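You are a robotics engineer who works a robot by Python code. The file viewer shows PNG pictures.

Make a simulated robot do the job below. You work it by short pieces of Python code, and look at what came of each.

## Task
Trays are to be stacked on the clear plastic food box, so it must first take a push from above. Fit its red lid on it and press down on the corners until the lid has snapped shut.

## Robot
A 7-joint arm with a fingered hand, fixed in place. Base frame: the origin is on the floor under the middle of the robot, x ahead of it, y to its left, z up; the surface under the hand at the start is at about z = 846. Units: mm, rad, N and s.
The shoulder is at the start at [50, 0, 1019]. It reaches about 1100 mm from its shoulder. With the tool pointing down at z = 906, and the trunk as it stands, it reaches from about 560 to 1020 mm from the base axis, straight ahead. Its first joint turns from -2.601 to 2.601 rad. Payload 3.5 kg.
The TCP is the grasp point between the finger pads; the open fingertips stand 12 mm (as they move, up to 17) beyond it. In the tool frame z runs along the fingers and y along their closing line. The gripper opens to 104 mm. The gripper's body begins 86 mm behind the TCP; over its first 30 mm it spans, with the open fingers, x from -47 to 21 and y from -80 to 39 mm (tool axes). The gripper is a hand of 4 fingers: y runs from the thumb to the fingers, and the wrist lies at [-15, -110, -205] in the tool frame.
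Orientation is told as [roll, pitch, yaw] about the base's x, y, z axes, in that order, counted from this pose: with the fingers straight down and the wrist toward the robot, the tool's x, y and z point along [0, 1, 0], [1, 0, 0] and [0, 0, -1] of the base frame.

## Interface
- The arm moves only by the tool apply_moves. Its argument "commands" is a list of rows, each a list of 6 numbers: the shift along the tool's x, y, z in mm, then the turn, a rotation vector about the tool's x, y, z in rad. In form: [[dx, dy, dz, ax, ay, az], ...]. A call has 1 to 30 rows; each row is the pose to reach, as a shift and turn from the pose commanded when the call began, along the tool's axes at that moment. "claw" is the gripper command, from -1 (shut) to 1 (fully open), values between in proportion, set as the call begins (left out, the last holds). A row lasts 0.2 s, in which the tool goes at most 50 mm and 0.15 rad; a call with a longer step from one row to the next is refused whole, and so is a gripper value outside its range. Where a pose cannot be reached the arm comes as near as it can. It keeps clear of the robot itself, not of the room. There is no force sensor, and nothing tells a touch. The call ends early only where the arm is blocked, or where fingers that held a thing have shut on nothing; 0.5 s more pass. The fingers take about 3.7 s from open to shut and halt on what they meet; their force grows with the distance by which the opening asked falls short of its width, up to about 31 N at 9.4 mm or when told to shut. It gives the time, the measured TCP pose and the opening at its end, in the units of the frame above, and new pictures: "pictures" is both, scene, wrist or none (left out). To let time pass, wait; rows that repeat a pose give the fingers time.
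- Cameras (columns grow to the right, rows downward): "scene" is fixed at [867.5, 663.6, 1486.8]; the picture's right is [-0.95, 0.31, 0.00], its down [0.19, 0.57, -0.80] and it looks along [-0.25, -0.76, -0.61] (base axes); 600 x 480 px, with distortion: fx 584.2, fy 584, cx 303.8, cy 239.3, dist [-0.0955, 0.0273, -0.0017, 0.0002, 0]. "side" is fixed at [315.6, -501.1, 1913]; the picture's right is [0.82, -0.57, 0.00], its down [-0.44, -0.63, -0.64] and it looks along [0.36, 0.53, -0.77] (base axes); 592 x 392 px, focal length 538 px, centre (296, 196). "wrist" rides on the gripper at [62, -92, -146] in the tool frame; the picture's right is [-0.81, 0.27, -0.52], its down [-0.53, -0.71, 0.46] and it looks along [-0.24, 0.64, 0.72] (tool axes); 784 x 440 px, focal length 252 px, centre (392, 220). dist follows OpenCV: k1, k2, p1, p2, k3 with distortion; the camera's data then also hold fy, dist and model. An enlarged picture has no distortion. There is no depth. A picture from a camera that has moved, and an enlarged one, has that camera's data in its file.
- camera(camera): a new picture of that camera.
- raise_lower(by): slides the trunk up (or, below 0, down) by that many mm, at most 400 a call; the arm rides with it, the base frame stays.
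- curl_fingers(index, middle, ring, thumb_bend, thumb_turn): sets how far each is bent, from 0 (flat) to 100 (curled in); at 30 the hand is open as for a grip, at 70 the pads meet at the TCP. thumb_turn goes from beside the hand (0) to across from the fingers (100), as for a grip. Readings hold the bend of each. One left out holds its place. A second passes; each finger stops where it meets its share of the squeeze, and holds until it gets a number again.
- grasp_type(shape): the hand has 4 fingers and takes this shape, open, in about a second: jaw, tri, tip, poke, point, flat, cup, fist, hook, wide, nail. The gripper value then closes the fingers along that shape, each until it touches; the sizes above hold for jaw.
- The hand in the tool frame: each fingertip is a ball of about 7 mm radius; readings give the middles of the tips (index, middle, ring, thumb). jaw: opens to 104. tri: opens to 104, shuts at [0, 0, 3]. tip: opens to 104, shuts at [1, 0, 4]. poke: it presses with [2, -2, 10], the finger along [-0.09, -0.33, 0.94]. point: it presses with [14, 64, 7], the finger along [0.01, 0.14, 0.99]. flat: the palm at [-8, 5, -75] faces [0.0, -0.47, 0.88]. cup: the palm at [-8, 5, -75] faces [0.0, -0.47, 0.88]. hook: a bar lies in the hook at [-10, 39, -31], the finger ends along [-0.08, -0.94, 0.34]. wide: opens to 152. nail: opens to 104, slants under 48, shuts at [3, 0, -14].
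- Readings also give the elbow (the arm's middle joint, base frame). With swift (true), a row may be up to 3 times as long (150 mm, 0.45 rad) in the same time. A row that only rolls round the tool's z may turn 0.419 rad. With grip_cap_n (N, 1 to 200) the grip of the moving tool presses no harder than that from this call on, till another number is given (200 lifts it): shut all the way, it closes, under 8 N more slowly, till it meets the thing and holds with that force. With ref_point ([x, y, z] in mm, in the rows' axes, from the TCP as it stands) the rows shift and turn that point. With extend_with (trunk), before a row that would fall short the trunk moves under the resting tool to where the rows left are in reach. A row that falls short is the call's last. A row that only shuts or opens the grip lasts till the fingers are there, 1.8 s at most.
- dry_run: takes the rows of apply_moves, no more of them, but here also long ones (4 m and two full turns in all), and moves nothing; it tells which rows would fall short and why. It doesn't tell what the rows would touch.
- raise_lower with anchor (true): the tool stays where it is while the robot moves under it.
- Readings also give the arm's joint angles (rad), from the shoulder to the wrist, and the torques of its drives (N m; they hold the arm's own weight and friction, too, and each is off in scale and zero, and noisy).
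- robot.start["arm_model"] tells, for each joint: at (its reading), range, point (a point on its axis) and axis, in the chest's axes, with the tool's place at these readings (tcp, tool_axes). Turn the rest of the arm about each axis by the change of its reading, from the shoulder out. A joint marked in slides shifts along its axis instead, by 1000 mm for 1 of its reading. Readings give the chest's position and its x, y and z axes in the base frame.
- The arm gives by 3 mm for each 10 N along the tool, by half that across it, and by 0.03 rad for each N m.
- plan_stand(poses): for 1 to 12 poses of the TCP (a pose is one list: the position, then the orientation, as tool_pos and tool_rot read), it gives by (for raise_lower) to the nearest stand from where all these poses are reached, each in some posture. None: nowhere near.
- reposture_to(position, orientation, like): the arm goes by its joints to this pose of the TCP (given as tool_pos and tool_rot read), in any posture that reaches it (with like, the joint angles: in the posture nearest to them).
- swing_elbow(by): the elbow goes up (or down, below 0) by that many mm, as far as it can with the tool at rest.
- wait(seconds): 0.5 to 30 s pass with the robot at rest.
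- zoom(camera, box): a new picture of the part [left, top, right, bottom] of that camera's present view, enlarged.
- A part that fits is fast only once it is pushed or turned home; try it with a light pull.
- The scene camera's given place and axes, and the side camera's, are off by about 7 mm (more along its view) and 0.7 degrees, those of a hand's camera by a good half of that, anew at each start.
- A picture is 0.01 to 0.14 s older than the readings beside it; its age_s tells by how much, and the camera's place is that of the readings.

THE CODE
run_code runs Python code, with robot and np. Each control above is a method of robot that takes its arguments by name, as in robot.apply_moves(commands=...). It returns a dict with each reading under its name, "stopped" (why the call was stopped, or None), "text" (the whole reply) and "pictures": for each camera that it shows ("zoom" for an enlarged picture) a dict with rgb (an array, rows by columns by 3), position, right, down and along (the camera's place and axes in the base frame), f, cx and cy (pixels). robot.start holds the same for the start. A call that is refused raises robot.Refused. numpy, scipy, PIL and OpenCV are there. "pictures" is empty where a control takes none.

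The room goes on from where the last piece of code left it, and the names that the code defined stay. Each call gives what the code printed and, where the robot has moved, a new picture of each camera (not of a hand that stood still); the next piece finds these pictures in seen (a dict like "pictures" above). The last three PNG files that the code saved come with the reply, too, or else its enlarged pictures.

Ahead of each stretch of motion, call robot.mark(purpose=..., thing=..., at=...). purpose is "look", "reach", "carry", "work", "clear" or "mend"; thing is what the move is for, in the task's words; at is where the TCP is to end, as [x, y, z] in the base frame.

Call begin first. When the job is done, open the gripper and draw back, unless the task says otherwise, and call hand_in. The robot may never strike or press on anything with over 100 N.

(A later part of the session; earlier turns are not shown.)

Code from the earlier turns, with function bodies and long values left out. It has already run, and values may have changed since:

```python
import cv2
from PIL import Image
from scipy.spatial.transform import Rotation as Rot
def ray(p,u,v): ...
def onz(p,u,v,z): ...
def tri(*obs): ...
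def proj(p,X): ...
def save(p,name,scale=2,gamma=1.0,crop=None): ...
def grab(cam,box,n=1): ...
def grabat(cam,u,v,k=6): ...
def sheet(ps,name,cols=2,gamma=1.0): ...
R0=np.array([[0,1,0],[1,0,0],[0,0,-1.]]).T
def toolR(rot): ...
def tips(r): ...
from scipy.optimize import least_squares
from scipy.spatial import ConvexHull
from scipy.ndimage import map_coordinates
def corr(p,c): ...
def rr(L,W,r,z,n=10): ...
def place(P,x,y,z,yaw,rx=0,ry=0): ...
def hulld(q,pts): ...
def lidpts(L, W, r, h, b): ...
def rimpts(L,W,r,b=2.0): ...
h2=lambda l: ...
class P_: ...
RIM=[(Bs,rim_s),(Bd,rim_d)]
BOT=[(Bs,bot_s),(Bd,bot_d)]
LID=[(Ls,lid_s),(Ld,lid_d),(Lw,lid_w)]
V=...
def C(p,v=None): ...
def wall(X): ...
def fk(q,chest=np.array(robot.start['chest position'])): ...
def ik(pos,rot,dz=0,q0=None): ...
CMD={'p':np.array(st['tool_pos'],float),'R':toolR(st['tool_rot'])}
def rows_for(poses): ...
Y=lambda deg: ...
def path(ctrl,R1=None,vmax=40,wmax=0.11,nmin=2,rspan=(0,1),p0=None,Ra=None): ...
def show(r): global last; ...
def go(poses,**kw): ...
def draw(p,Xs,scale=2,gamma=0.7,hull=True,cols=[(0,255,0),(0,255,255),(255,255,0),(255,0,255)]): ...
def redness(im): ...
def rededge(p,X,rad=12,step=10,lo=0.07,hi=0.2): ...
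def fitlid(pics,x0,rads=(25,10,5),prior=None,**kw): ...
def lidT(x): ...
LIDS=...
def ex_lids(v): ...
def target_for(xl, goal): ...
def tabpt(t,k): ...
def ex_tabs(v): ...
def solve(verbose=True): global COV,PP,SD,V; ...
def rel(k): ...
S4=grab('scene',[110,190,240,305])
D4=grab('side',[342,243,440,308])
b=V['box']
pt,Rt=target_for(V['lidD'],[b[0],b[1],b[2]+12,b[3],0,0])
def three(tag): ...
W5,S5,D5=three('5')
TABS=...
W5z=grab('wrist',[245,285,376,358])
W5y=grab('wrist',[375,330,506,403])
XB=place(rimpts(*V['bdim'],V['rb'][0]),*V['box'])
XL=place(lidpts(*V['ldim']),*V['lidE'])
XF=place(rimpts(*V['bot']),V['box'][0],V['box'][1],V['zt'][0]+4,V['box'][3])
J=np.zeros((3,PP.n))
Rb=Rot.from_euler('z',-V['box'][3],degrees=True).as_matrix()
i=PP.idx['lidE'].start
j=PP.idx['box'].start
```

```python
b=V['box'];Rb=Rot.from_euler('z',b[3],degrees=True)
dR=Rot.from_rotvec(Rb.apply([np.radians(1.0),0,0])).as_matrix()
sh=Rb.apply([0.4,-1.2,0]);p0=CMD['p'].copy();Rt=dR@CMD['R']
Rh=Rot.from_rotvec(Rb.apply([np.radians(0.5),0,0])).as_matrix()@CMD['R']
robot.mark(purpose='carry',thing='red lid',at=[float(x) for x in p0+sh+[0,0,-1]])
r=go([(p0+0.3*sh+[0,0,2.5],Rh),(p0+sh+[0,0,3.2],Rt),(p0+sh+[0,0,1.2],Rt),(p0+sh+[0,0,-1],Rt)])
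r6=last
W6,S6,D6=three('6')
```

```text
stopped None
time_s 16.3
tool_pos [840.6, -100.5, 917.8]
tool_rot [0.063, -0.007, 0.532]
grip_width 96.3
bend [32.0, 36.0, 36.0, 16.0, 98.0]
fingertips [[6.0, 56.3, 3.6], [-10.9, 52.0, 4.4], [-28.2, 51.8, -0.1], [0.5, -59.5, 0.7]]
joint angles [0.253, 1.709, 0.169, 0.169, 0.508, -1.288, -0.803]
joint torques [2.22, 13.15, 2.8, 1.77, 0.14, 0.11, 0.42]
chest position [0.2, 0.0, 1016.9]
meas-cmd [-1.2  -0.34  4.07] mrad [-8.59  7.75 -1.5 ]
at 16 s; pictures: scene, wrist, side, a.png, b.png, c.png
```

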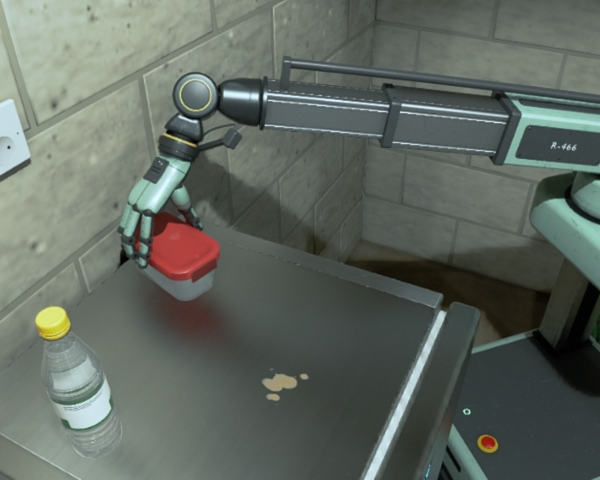

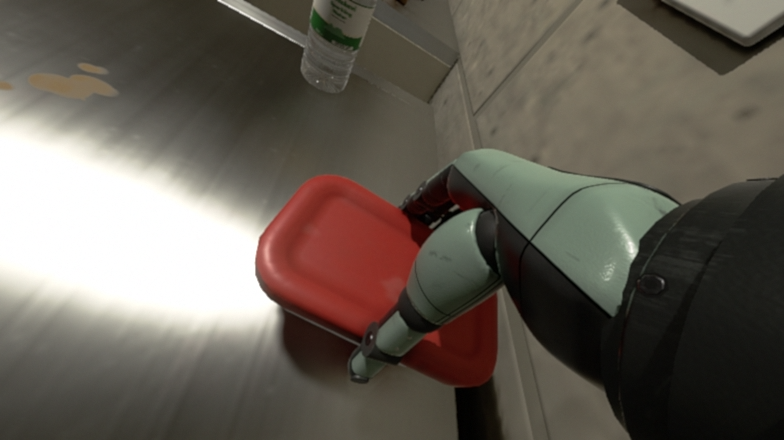

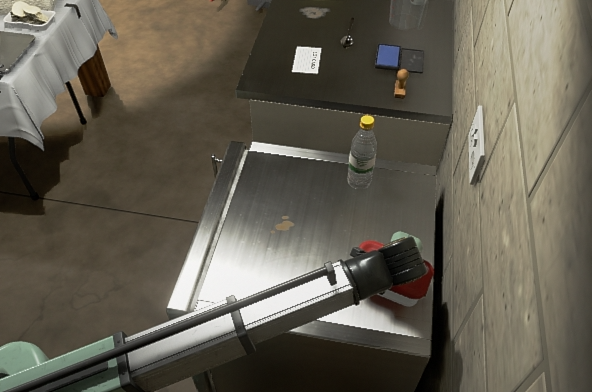

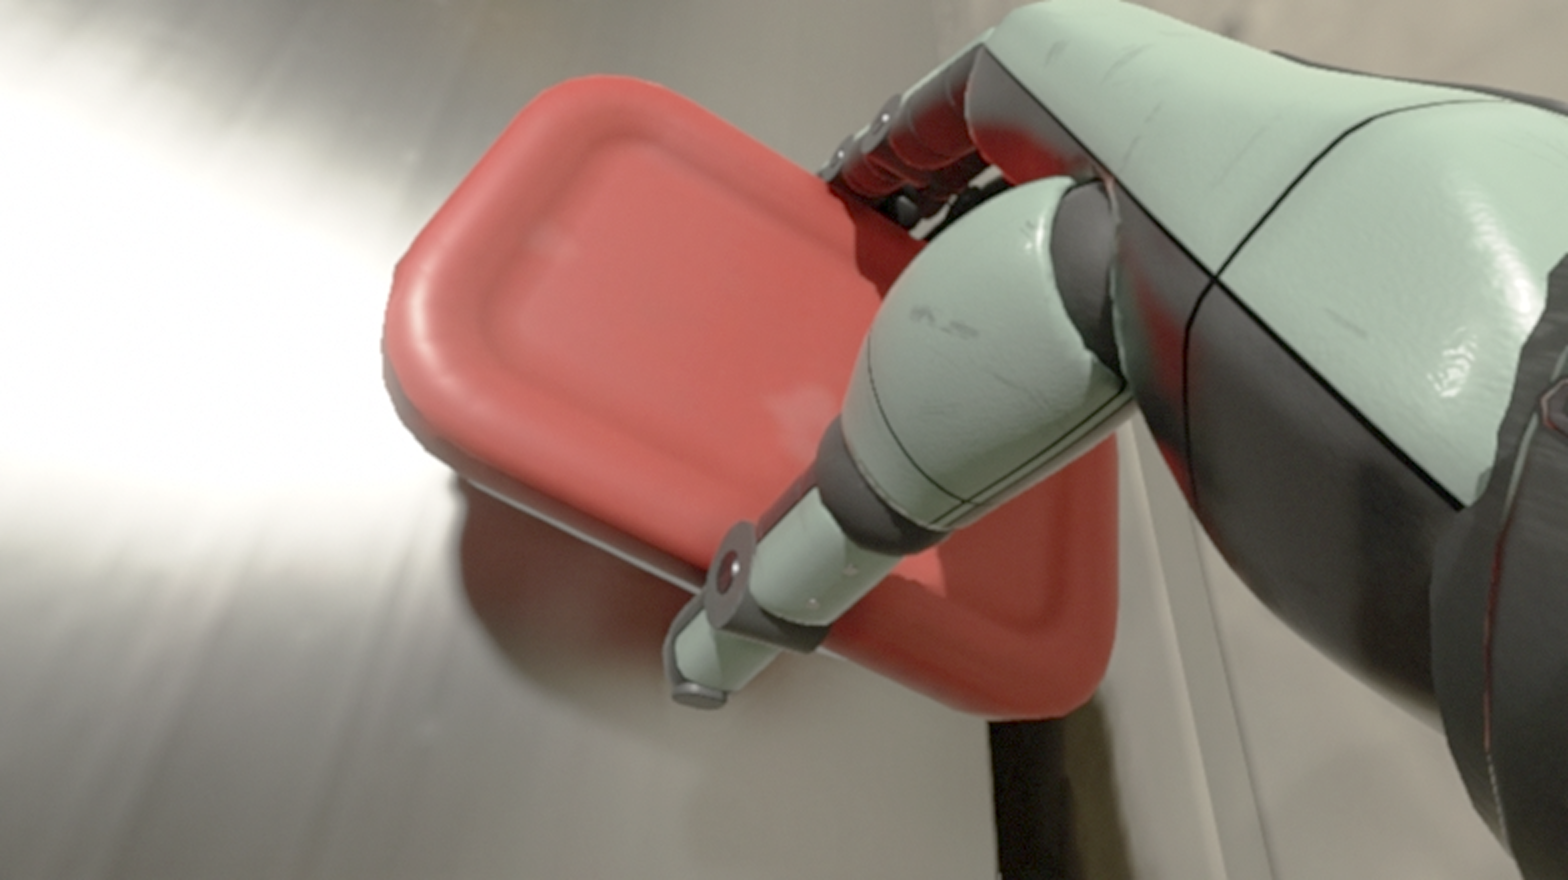

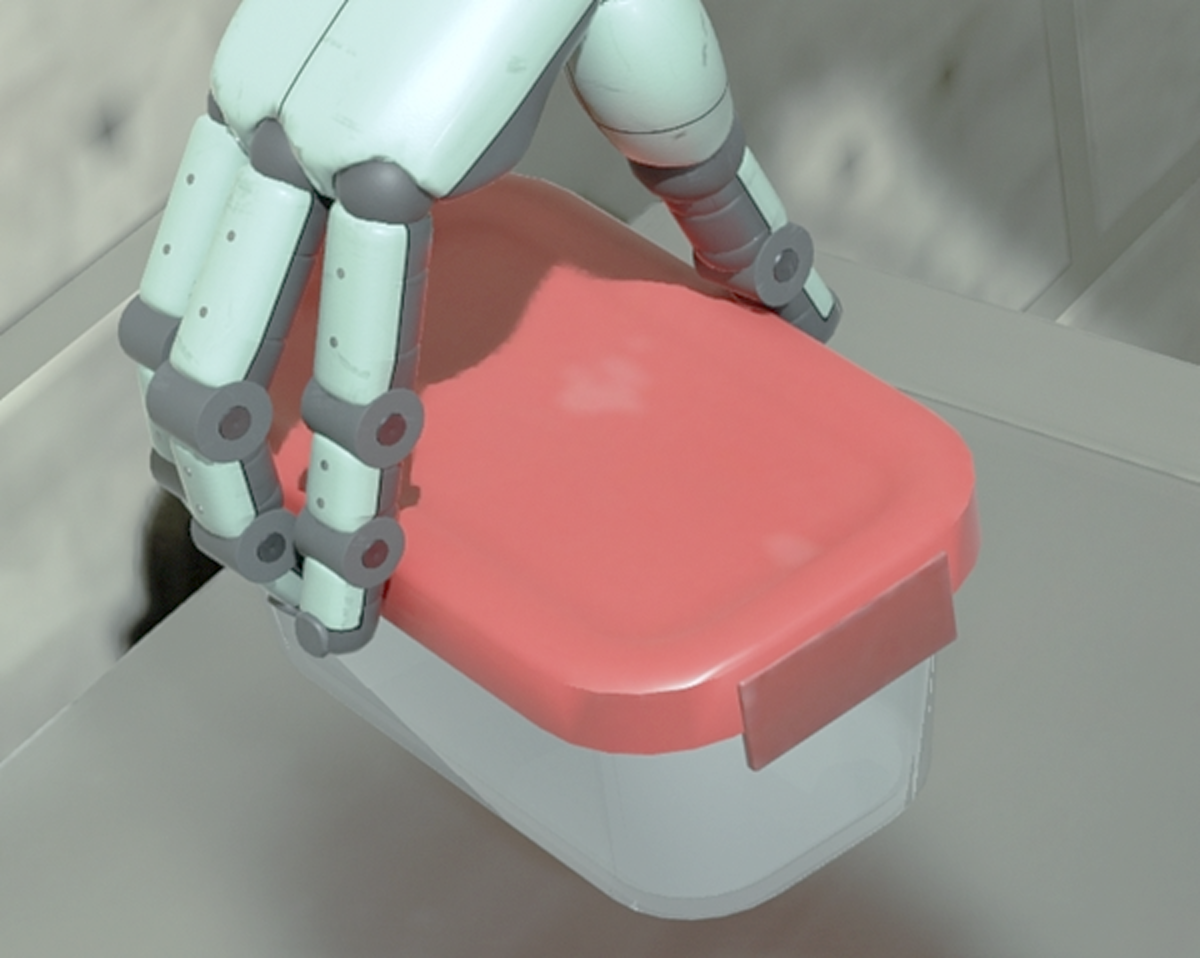

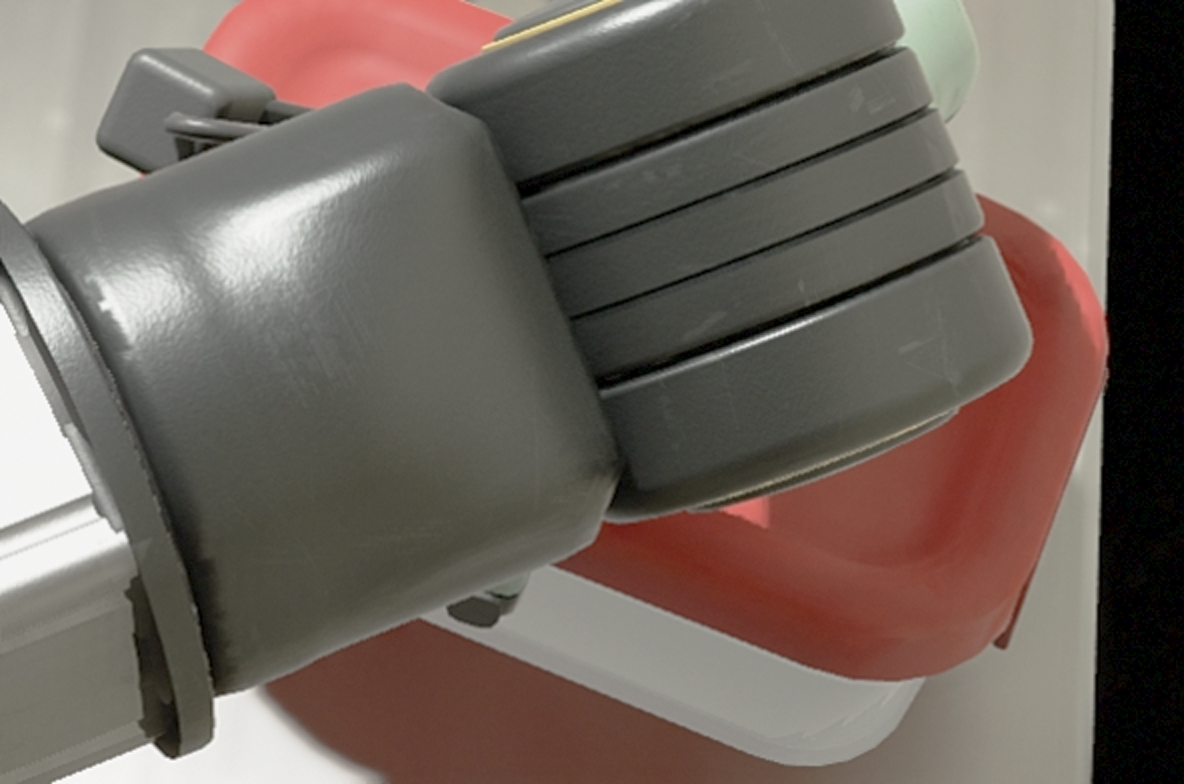

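```python
def fitboth(lidobs,tabobs,botobs,xl0,xb0,boxprior=(5,5,2,3,3,3)):
    PL=lidpts(*V['ldim']);PF=rimpts(*V['bot'])+[0,0,4]
    xb0=np.array(xb0,float)
    def f(x):
        xl,xb,w=x[:6],x[6:12],x[12:]
        cc=lambda p:corr(corr(p,V['wrist']),w) if p['cam']=='wrist' else C(p)
        R=[hulld(proj(cc(p),place(PL,*xl)),q)/1.0 for p,q in lidobs]
        R+=[(proj(cc(p),place(tabpt(V['tabdim'],k),*xl))[0]-[a,b_])/1.0 for p,k,a,b_ in tabobs]
        XF=place(PF,*xb)
        R+=[hulld(proj(cc(p),XF),q)/1.0 for p,q in botobs]
        R+=[w/[.7,.7,.7,2.2,2.2,2.2],(xb-xb0)/boxprior,[(XF[:,2].min()-V['zt'][0])/.2]]
        return np.concatenate(R)
    s=least_squares(f,np.r_[xl0,xb0,np.zeros(6)],loss='soft_l1',f_scale=1.5)
    xl,xb=s.x[:6],s.x[6:12];sd=np.sqrt(np.diag(np.linalg.pinv(s.jac.T@s.jac)))
    pl,Rl=lidT(xl);pb,Rb=lidT(xb);H=V['box'][2]-V['zt'][0]
    print('lid',xl,'+-',sd[:6]);print('box',xb,'+-',sd[6:12],'rms',np.sqrt(np.mean(s.fun**2)).round(2))
    print('lid in box',Rb.T@(pl-pb)-[0,0,H],'rpy',Rot.from_matrix(Rb.T@Rl).as_euler('xyz',degrees=True))
    return xl,xb
l6=[(W6,h2([(382,350),(387,388),(403,424),(427,452),(480,484),(560,522),(680,579),(860,665),(920,694),(985,720),(1050,720),(1086,702),(1106,668),(1116,615),(1117,540),(1117,450),(810,172),(750,136),(690,101),(655,84),(615,75),(578,77),(542,94),(490,151),(440,210)])),
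 (S6,h2([(530,176),(570,191),(630,226),(685,260),(845,356),(890,384),(932,410),(957,434),(973,466),(981,532),(974,568),(722,739),(682,750),(637,753),(592,749),(552,733),(470,677),(400,628)])),
 (D6,h2([(212,35),(235,8),(490,11),(1000,203),(1055,236),(1088,274),(1106,320),(978,651),(938,672),(883,680),(838,676),(780,655),(700,621),(620,588),(570,567)]))]
t6=[(S6,(-1,1,0),371.5,343),(S6,(-1,1,1),377.5,385.5),(S6,(-1,-1,0),473,276),(S6,(-1,-1,1),478.5,318),(D6,(1,-1,1),502.5,324.5)]
b6=[(W6,h2([(500,500),(600,548),(690,592)])),(S6,h2([(305,675),(400,743),(500,815),(600,887),(640,912),(690,919),(745,910),(785,889),(850,847),(900,812)])),(D6,h2([(440,625),(550,670),(650,712),(765,758),(815,765),(865,753),(895,725)]))]
B0=np.r_[V['box'][:2],V['zt'][0],V['box'][3],0,0]
xl6,xb6=fitboth(l6,t6,b6,V['lidE'],B0)
def diff(a,b_,name):
    A=cv2.cvtColor(a['rgb'],cv2.COLOR_RGB2GRAY).astype(float);B=cv2.cvtColor(b_['rgb'],cv2.COLOR_RGB2GRAY).astype(float)
    save(np.clip(128+3*(B-A),0,255).astype(np.uint8),name)
diff(S5,S6,'a.png');diff(D5,D6,'b.png')
```

```text
lid [ 841.13 -103.07  922.08  -60.16   -0.8    -0.27] +- [0.12 0.13 0.14 0.1  0.2  0.13]
box [ 841.88 -103.45  847.91  -60.12    1.76    0.04] +- [0.32 0.26 0.17 0.24 0.62 0.33] rms 0.54
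lid in box [-0.74  1.81 14.45] rpy [-2.55 -0.31 -0.03]
at 16 s; pictures: a.png, b.png
```

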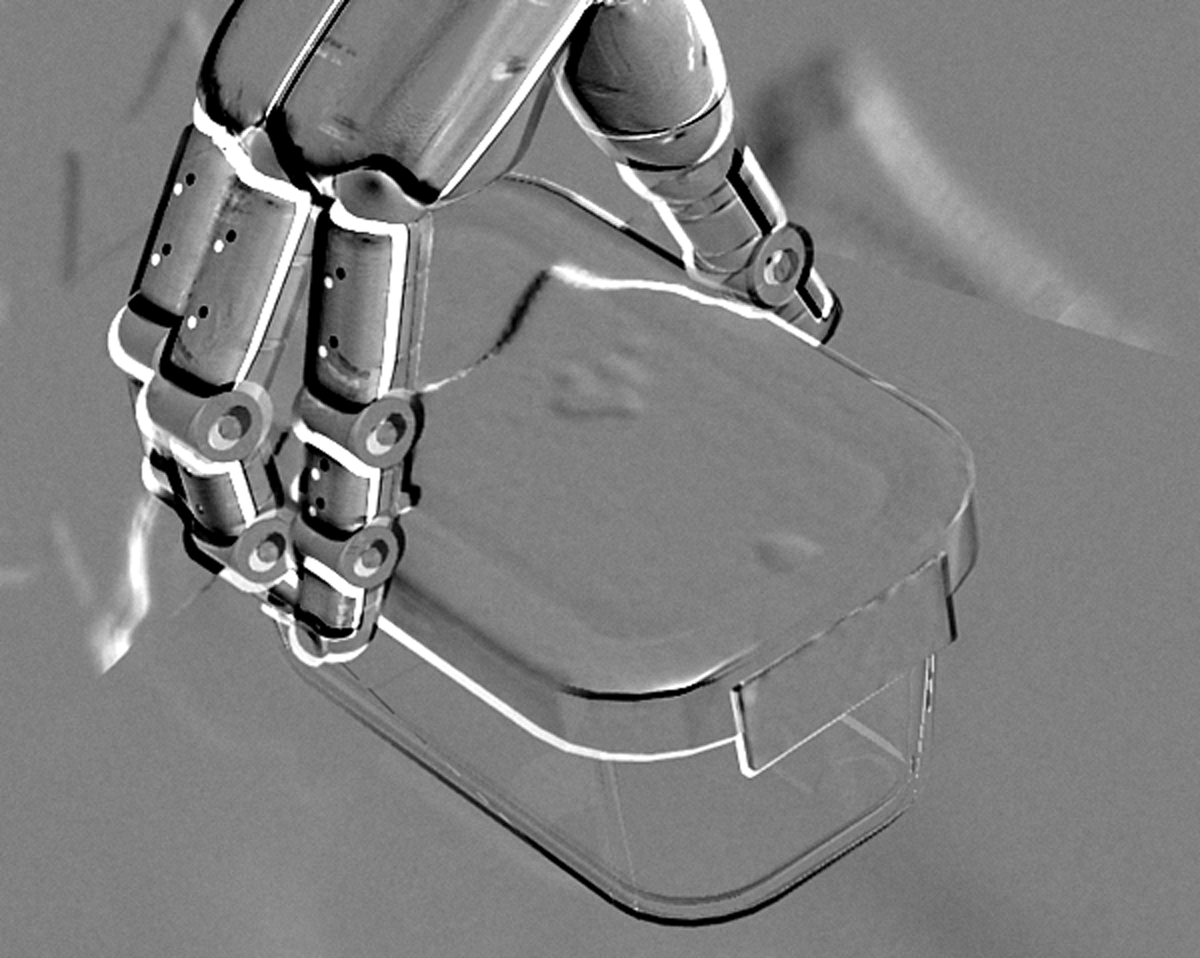

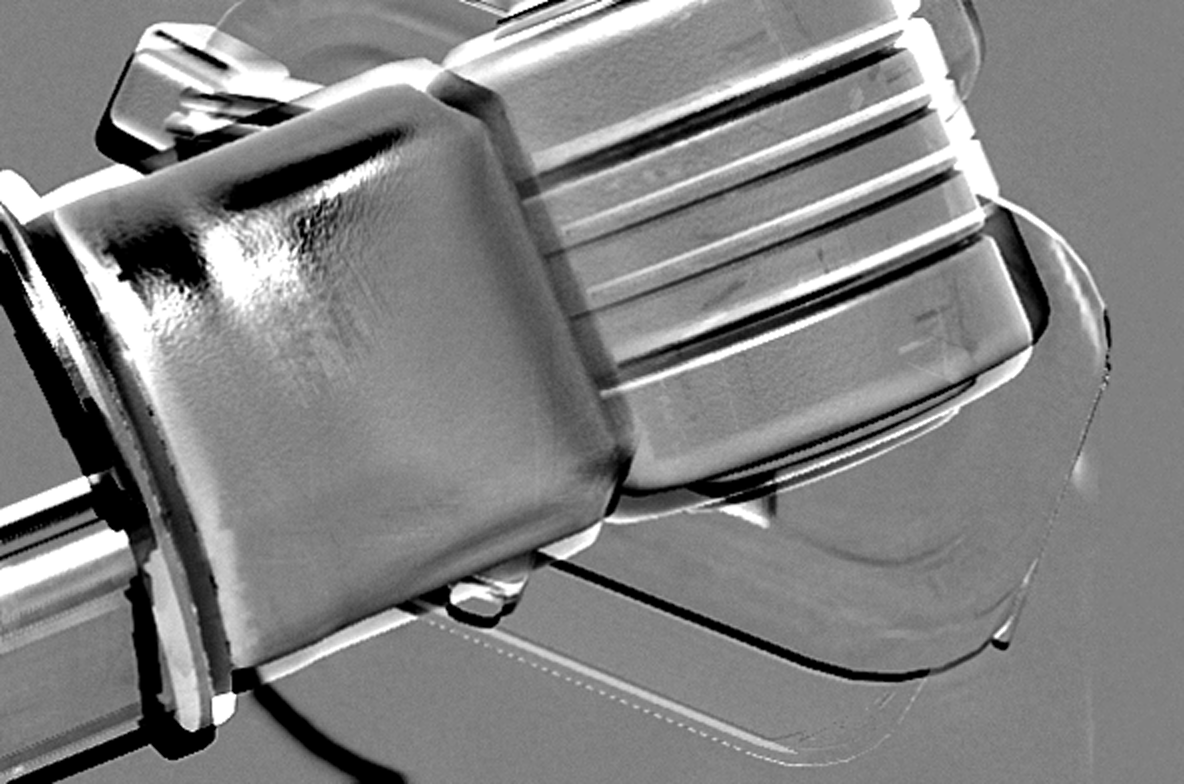

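```python
p0=CMD['p'].copy()
pt=p0+[0,0,6.5]
robot.mark(purpose='mend',thing='red lid',at=[float(x) for x in pt])
r=go([(p0+[0,0,3.5],CMD['R']),(pt,CMD['R'])])
r7=last
W7,S7,D7=three('7')
```

```text
stopped None
time_s 17.0
tool_pos [840.1, -101.3, 920.0]
tool_rot [0.067, -0.009, 0.533]
grip_width 96.4
bend [32.0, 36.0, 36.0, 20.0, 97.0]
fingertips [[6.0, 56.3, 3.6], [-10.9, 52.0, 4.4], [-28.2, 51.8, -0.1], [1.0, -58.5, 1.7]]
joint angles [0.253, 1.712, 0.169, 0.169, 0.51, -1.29, -0.803]
joint torques [1.2, 19.89, 3.49, 2.48, 1.03, 0.48, 0.47]
chest position [0.8, 0.3, 1018.3]
meas-cmd [-1.7  -1.14 -0.23] mrad [-4.14  8.05 -0.45]
at 17 s; pictures: scene, wrist, side, a.png, b.png, c.png
```

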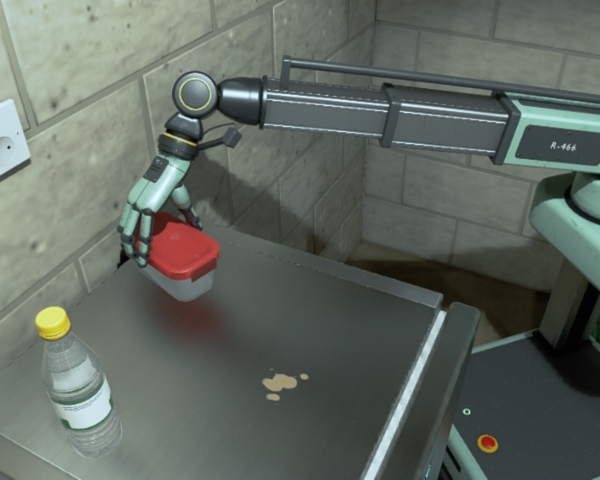

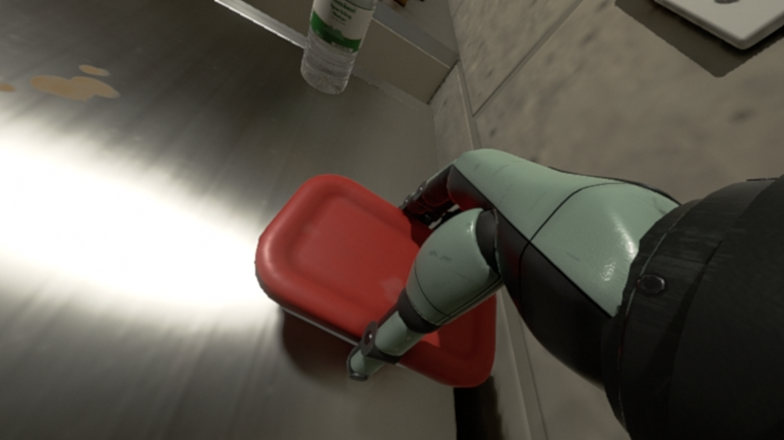

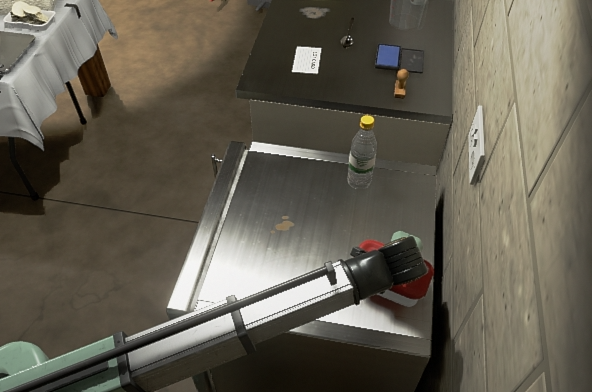

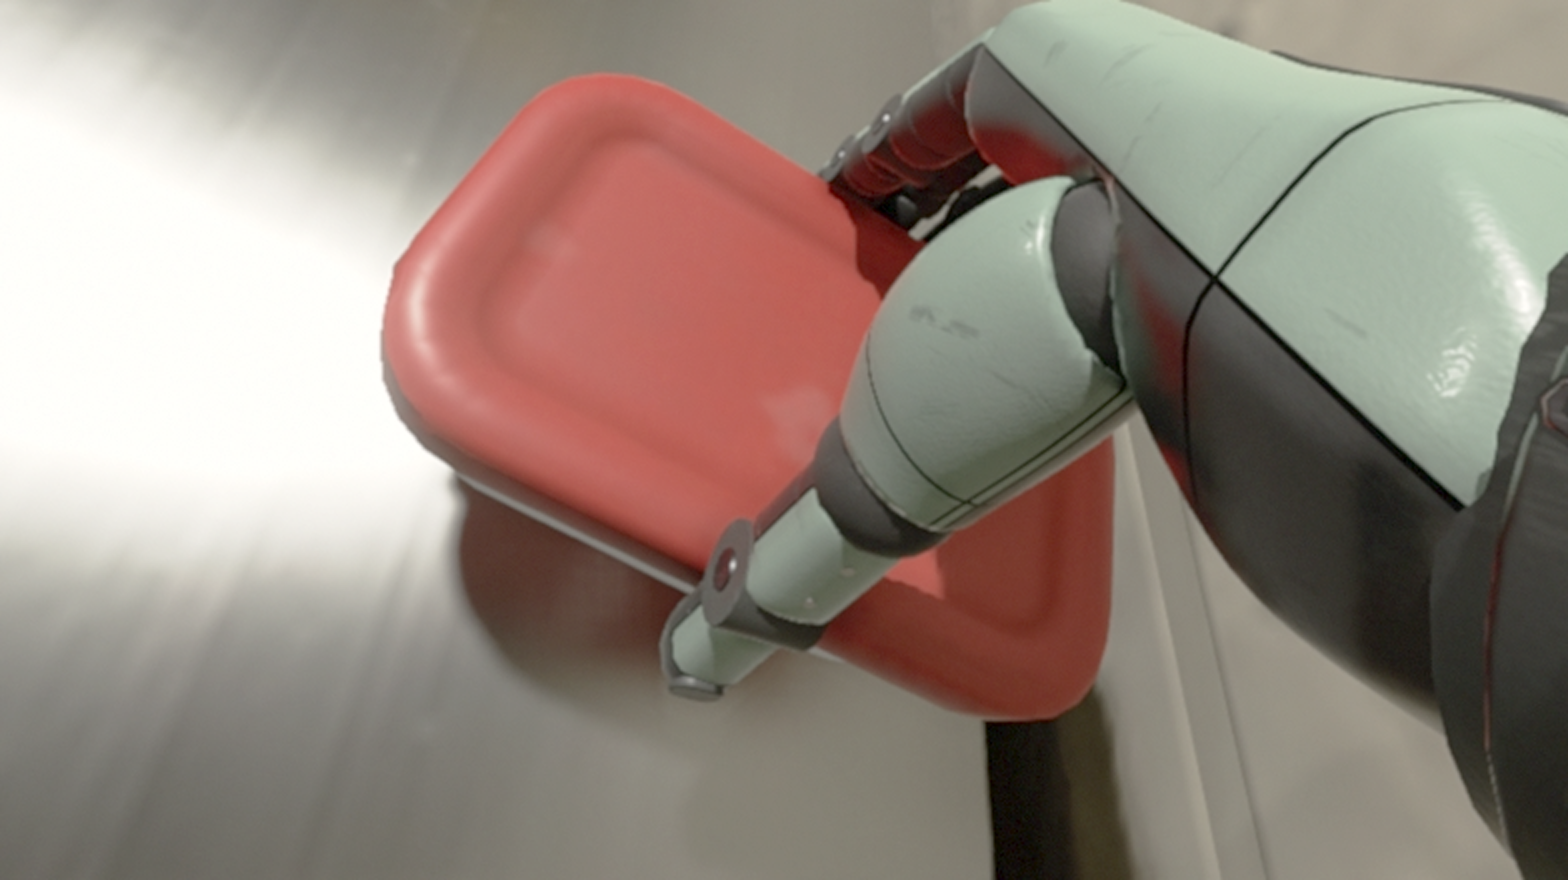

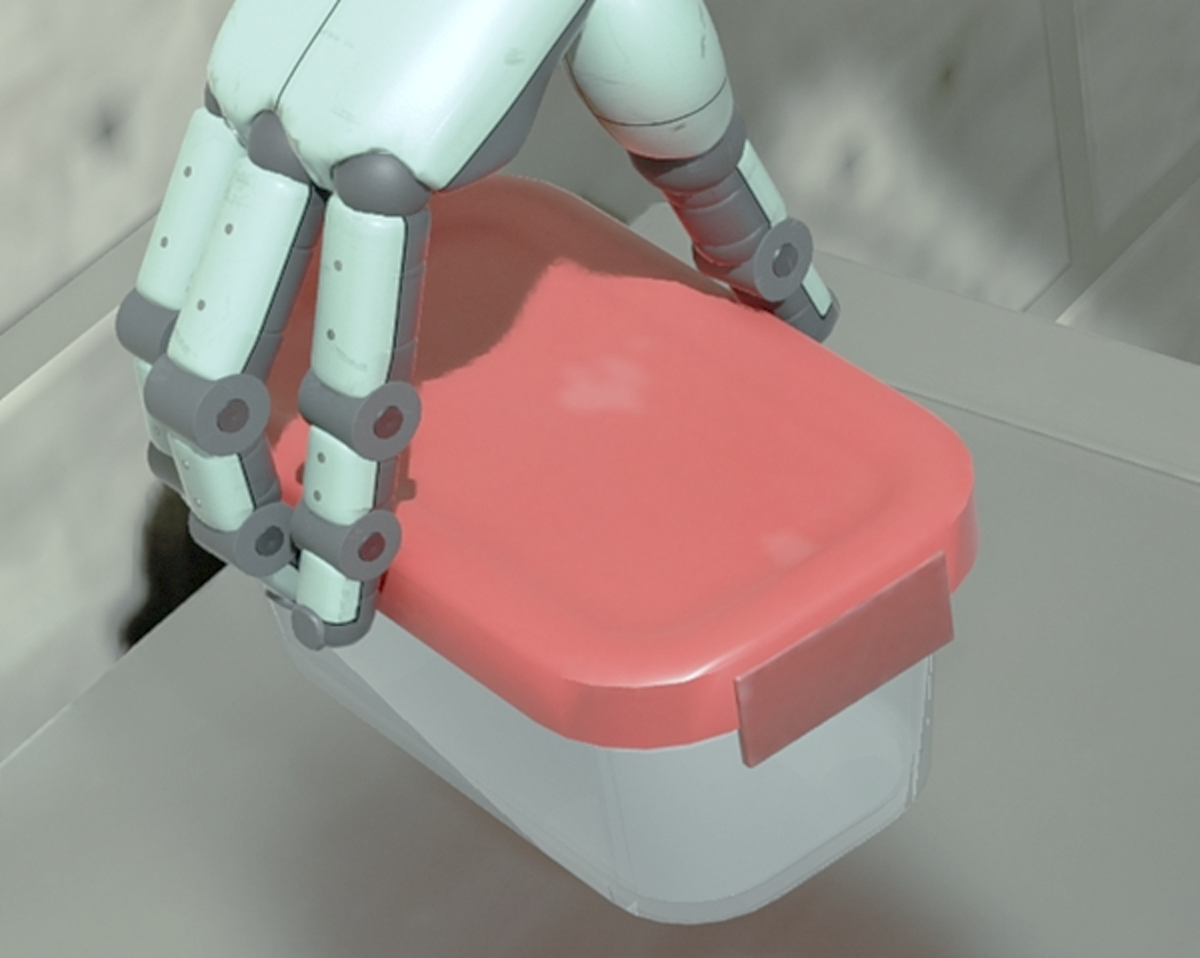

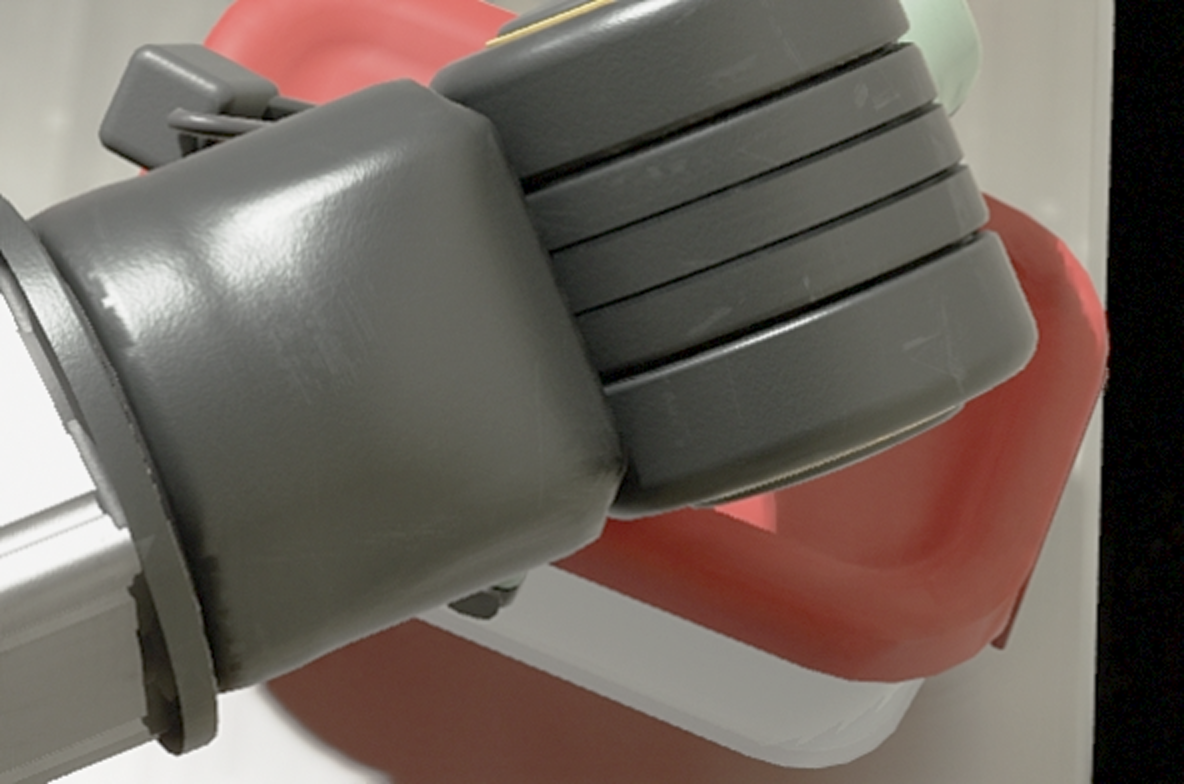

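```python
def snap(p,pts,X,rad=2.0):
    q=proj(C(p),X);h=ConvexHull(q);im=255*(p['rgb'].astype(np.float32)/255)**0.8;out=[]
    for a in pts:
        n=h.equations[np.argmax(h.equations[:,:2]@a+h.equations[:,2]),:2];t=np.array([-n[1],n[0]])
        k=np.arange(-rad-2,rad+2.01,.1)
        col=np.mean([np.stack([map_coordinates(im[...,j],(a+s*t+k[:,None]*n)[:,::-1].T,order=1,mode='nearest') for j in range(3)],1) for s in np.arange(-4,4.1,1)],0)
        from scipy.ndimage import gaussian_filter1d
        g=np.linalg.norm(gaussian_filter1d(col,6,axis=0,order=1),axis=1);g[abs(k)>rad]=0
        i=g.argmax(); out.append(a+n*k[i] if abs(k[i])<rad-.15 else a)
    return np.array(out)
PLf=lambda:lidpts(*V['ldim']);PFf=lambda:rimpts(*V['bot'])+[0,0,4]
XB=place(rimpts(*V['bdim'],V['rb'][0]),*V['box']);XF=place(PFf(),*B0)
RIM[:]=[(p,snap(p,q,XB,1.5)) for p,q in RIM];BOT[:]=[(p,snap(p,q,XF,1.5)) for p,q in BOT[:-1]]
LID[:]=[(p,snap(p,q,place(PLf(),*V['lid']),1.5)) for p,q in LID]
for k in LIDS: LIDS[k]=[(p,snap(p,q,place(PLf(),*V[k]),1.5)) for p,q in LIDS[k]]
bs=h2([(305,682),(400,751),(500,823),(600,895),(640,919),(690,927),(745,918),(785,895),(850,852),(900,816)]);bd=h2([(440,625),(550,670),(650,712),(765,758),(815,765),(865,753),(895,725)])
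BOT+=[(S4,snap(S4,bs,XF)),(D4,snap(D4,bd,XF))]
solve();rel('lidD');rel('lidE')
B0=np.r_[V['box'][:2],V['zt'][0],V['box'][3],0,0]
def measure(lo,to,bo,xl,xb,rads=(3,1.5),**kw):
    for rad in rads:
        lo=[(p,snap(p,q,place(PLf(),*xl),rad)) for p,q in lo];bo=[(p,snap(p,q,place(PFf(),*xb),min(rad,2))) for p,q in bo]
    return fitboth(lo,to,bo,xl,xb,**kw)
print('--5');xl5,xb5=measure(LIDS['lidE'],[t[1:] for t in TABS if t[0]=='lidE'],[(W5,h2([(500,502),(600,551),(690,595)])),(S5,bs),(D5,bd)],V['lidE'],B0,rads=(1.5,))
print('--6');xl6,xb6=measure(l6,t6,b6,xl6,B0,rads=(1.5,))
l7=[(W7,h2([(381,350),(386,388),(402,424),(426,451),(480,483),(560,521),(680,579),(860,666),(920,695),(982,720),(1048,720),(1082,702),(1101,668),(1110,615),(1112,540),(1113,450),(810,171),(750,135),(690,99),(655,82),(615,73),(578,75),(542,92),(490,149),(440,208)])),
 (S7,h2([(530,177),(570,192),(630,227),(685,261),(845,357),(890,385),(930,409),(956,433),(972,465),(978,532),(971,568),(720,737),(680,746),(635,748),(590,744),(550,728),(470,673),(400,623)])),
 (D7,h2([(214,33),(237,6),(490,8),(1005,203),(1055,234),(1089,273),(1107,320),(978,652),(938,673),(883,681),(838,677),(780,656),(700,622),(620,589),(570,568)]))]
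t7=[(S7,(-1,1,0),369.5,340.5),(S7,(-1,1,1),375,383.5),(S7,(-1,-1,0),472,276),(S7,(-1,-1,1),477,318.5),(D7,(1,-1,1),501.5,324.5)]
b7=[(W7,h2([(500,500),(600,549),(680,589)])),(S7,bs-[0,1.2]),(D7,bd+[0,1.2])]
print('--7');xl7,xb7=measure(l7,t7,b7,xl6,B0,rads=(2,))
```

```text
scene [-2.9   0.33  5.93 -5.78  3.4   8.58] +- [2.03 1.77 1.61 1.58 1.85 1.55]
side [-1.03 -1.05  0.51  0.94 -0.67 -0.59] +- [2.44 2.28 2.86 1.65 1.65 1.76]
wrist [-2.32  0.76  8.88 -2.85 -3.53  2.33] +- [1.43 1.27 1.46 2.23 2.08 1.86]
zt [846.78] +- [1.16]
box [ 841.53 -102.95  906.16  -60.29] +- [1.65 1.59 1.34 0.16]
bdim [162.68  90.96  26.06] +- [0.5  0.37 0.61]
bot [143.78  71.89  21.4 ] +- [0.77 0.48 0.88]
lid [828.16 249.33 871.98 -45.14] +- [1.51 1.28 1.34 0.13]
ldim [169.58  97.73  29.44  15.62   1.84] +- [0.47 0.36 0.35 0.65 0.92]
pose0 [-0.3   0.21  0.07 -0.43 -2.38  1.71] +- [0.64 0.66 0.63 1.78 1.85 1.38]
pose1 [-0.9  -0.08  0.3  -2.02  1.09  1.25] +- [0.61 0.54 0.47 1.96 1.86 1.45]
pose2 [ 0.28  0.   -0.49  0.49 -0.9  -0.36] +- [0.56 0.53 0.49 1.86 1.86 1.46]
lidB [827.4  248.89 871.83 -45.86   0.44   0.33] +- [1.51 1.31 1.35 0.2  0.31 0.21]
pose3 [ 0.19 -0.    0.5   0.38 -0.   -0.89] +- [0.49 0.5  0.46 1.83 1.64 1.46]
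lidC [ 839.7  -103.71  940.45  -60.08   -1.2    -5.07] +- [1.64 1.58 1.38 0.16 0.28 0.19]
tabdim [ 85.08  24.52  -4.63 -25.27] +- [0.2  0.11 0.66 0.65]
rb [3.02] +- [0.49]
pose4 [ 0.05 -0.07 -0.3   0.49  0.46 -0.24] +- [0.51 0.5  0.48 1.92 1.96 1.99]
lidD [ 842.39 -102.67  934.56  -60.39    1.32    1.35] +- [1.64 1.59 1.36 0.17 0.3  0.17]
pose5 [ 0.39 -0.01  0.04  0.26  0.68 -0.8 ] +- [0.52 0.5  0.47 1.97 2.01 2.05]
lidE [ 842.27 -102.02  921.16  -60.05   -1.31    0.01] +- [1.65 1.58 1.37 0.17 0.28 0.19]
{'ps': 0.78, 'pd': 0.17, 'pw': 0.95, 'pose0': 0.59, 'pose1': 0.74, 'pose2': 0.38, 'pose3': 0.36, 'pose4': 0.23, 'pose5': 0.3, 'zt': 0.65, 'A': 0.42, 'B': 0.71, 'C': 0.15, 'D': 0.34, 'cap': 0.52, 'c1': 0.48, 'c2': 0.94, 'c3': 0.48, 'hd': 0.42, 'i1': 0.17, 'i2': 0.24, 't1': 0.16, 'screw': 0.68, 'brick': 0.19, 'tab': 0.45, 'rim0': 0.52, 'rim1': 0.48, 'bot0': 0.34, 'bot1': 0.38, 'bot2': 0.26, 'bot3': 0.25, 'bot4': 0.26, 'bot5': 0.28, 'lid0': 0.34, 'lid1': 0.59, 'lid2': 0.27, 'lid3': 0.52, 'b': 1.32, 'lidB0': 0.67, 'lidB1': 0.48, 'lidB2': 0.51, 'lidC0': 0.33, 'lidC1': 0.32, 'lidC2': 0.37, 'lidD0': 0.32, 'lidD1': 0.57, 'lidD2': 0.24, 'lidE0': 0.34, 'lidE1': 0.25, 'lidE2': 0.49, 'lidBprior': 0.86, 'tabs': 0.47}
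lid in box frame [ 0.18  0.89 28.4 ] yaw -0.1 tilt [1.32 1.35]
lid in box frame [-0.45  1.11 15.  ] yaw 0.24 tilt [-1.31  0.01]
--5
lid [ 842.3  -102.03  921.16  -60.04   -1.34    0.04] +- [0.11 0.13 0.14 0.1  0.2  0.13]
box [ 841.56 -103.28  846.91  -60.21    0.13   -0.06] +- [0.2  0.31 0.2  0.22 0.47 0.27] rms 0.45
lid in box [-0.63  1.43 14.87] rpy [-1.46  0.1   0.17]
--6
lid [ 840.8  -102.94  921.59  -60.12   -0.92   -0.13] +- [0.12 0.12 0.14 0.1  0.19 0.13]
box [ 841.5  -103.38  847.8   -60.17    1.6    -0.07] +- [0.2  0.3  0.2  0.23 0.42 0.28] rms 0.48
lid in box [-0.64  1.67 14.39] rpy [-2.52 -0.06  0.06]
--7
lid [ 840.82 -103.03  922.03  -60.38    0.16    0.16] +- [0.12 0.13 0.14 0.1  0.19 0.13]
box [ 841.25 -103.56  847.24  -60.52    0.51   -0.17] +- [0.2  0.31 0.2  0.23 0.46 0.28] rms 0.48
lid in box [-0.46  0.55 15.41] rpy [-0.35  0.33  0.14]
at 17 s; pictures: none, as the robot has not moved
```

```python
_=measure(l7,t7,b7,xl7,B0,rads=(2,),boxprior=(5,5,2,3,.02,.02))
Rb=Rot.from_euler('z',V['box'][3],degrees=True)
sh=Rb.apply([0.35,-0.35,0]);p0=CMD['p'].copy();Rt=CMD['R']
robot.mark(purpose='carry',thing='red lid',at=[float(x) for x in p0+sh+[0,0,-6]])
r=go([(p0+sh+[0,0,-z],Rt) for z in (0.7,2.2,4.2,6)])
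r8=last
W8,S8,D8=three('8')
```

```text
lid [ 840.81 -103.04  922.02  -60.38    0.15    0.15] +- [0.12 0.13 0.14 0.1  0.19 0.13]
box [ 841.09 -103.6   847.04  -60.45    0.      0.  ] +- [0.18 0.18 0.17 0.24 0.02 0.02] rms 0.51
lid in box [-0.63  0.03 15.6 ] rpy [0.15 0.15 0.07]
stopped None
time_s 18.2
tool_pos [842.1, -102.4, 914.6]
tool_rot [0.064, -0.016, 0.533]
grip_width 99.8
bend [32.0, 36.0, 36.0, 33.0, 97.0]
fingertips [[6.0, 56.3, 3.6], [-10.9, 52.0, 4.4], [-28.2, 51.8, -0.1], [0.0, -58.0, 2.3]]
joint angles [0.255, 1.705, 0.169, 0.169, 0.515, -1.279, -0.808]
joint torques [0.84, 19.36, 3.33, 2.12, 0.93, 0.43, 0.57]
chest position [0.8, 0.4, 1018.5]
meas-cmd [ 0.43 -1.77  0.37] mrad [-3.16  0.5  -0.5 ]
at 18 s; pictures: scene, wrist, side, a.png, b.png, c.png
```

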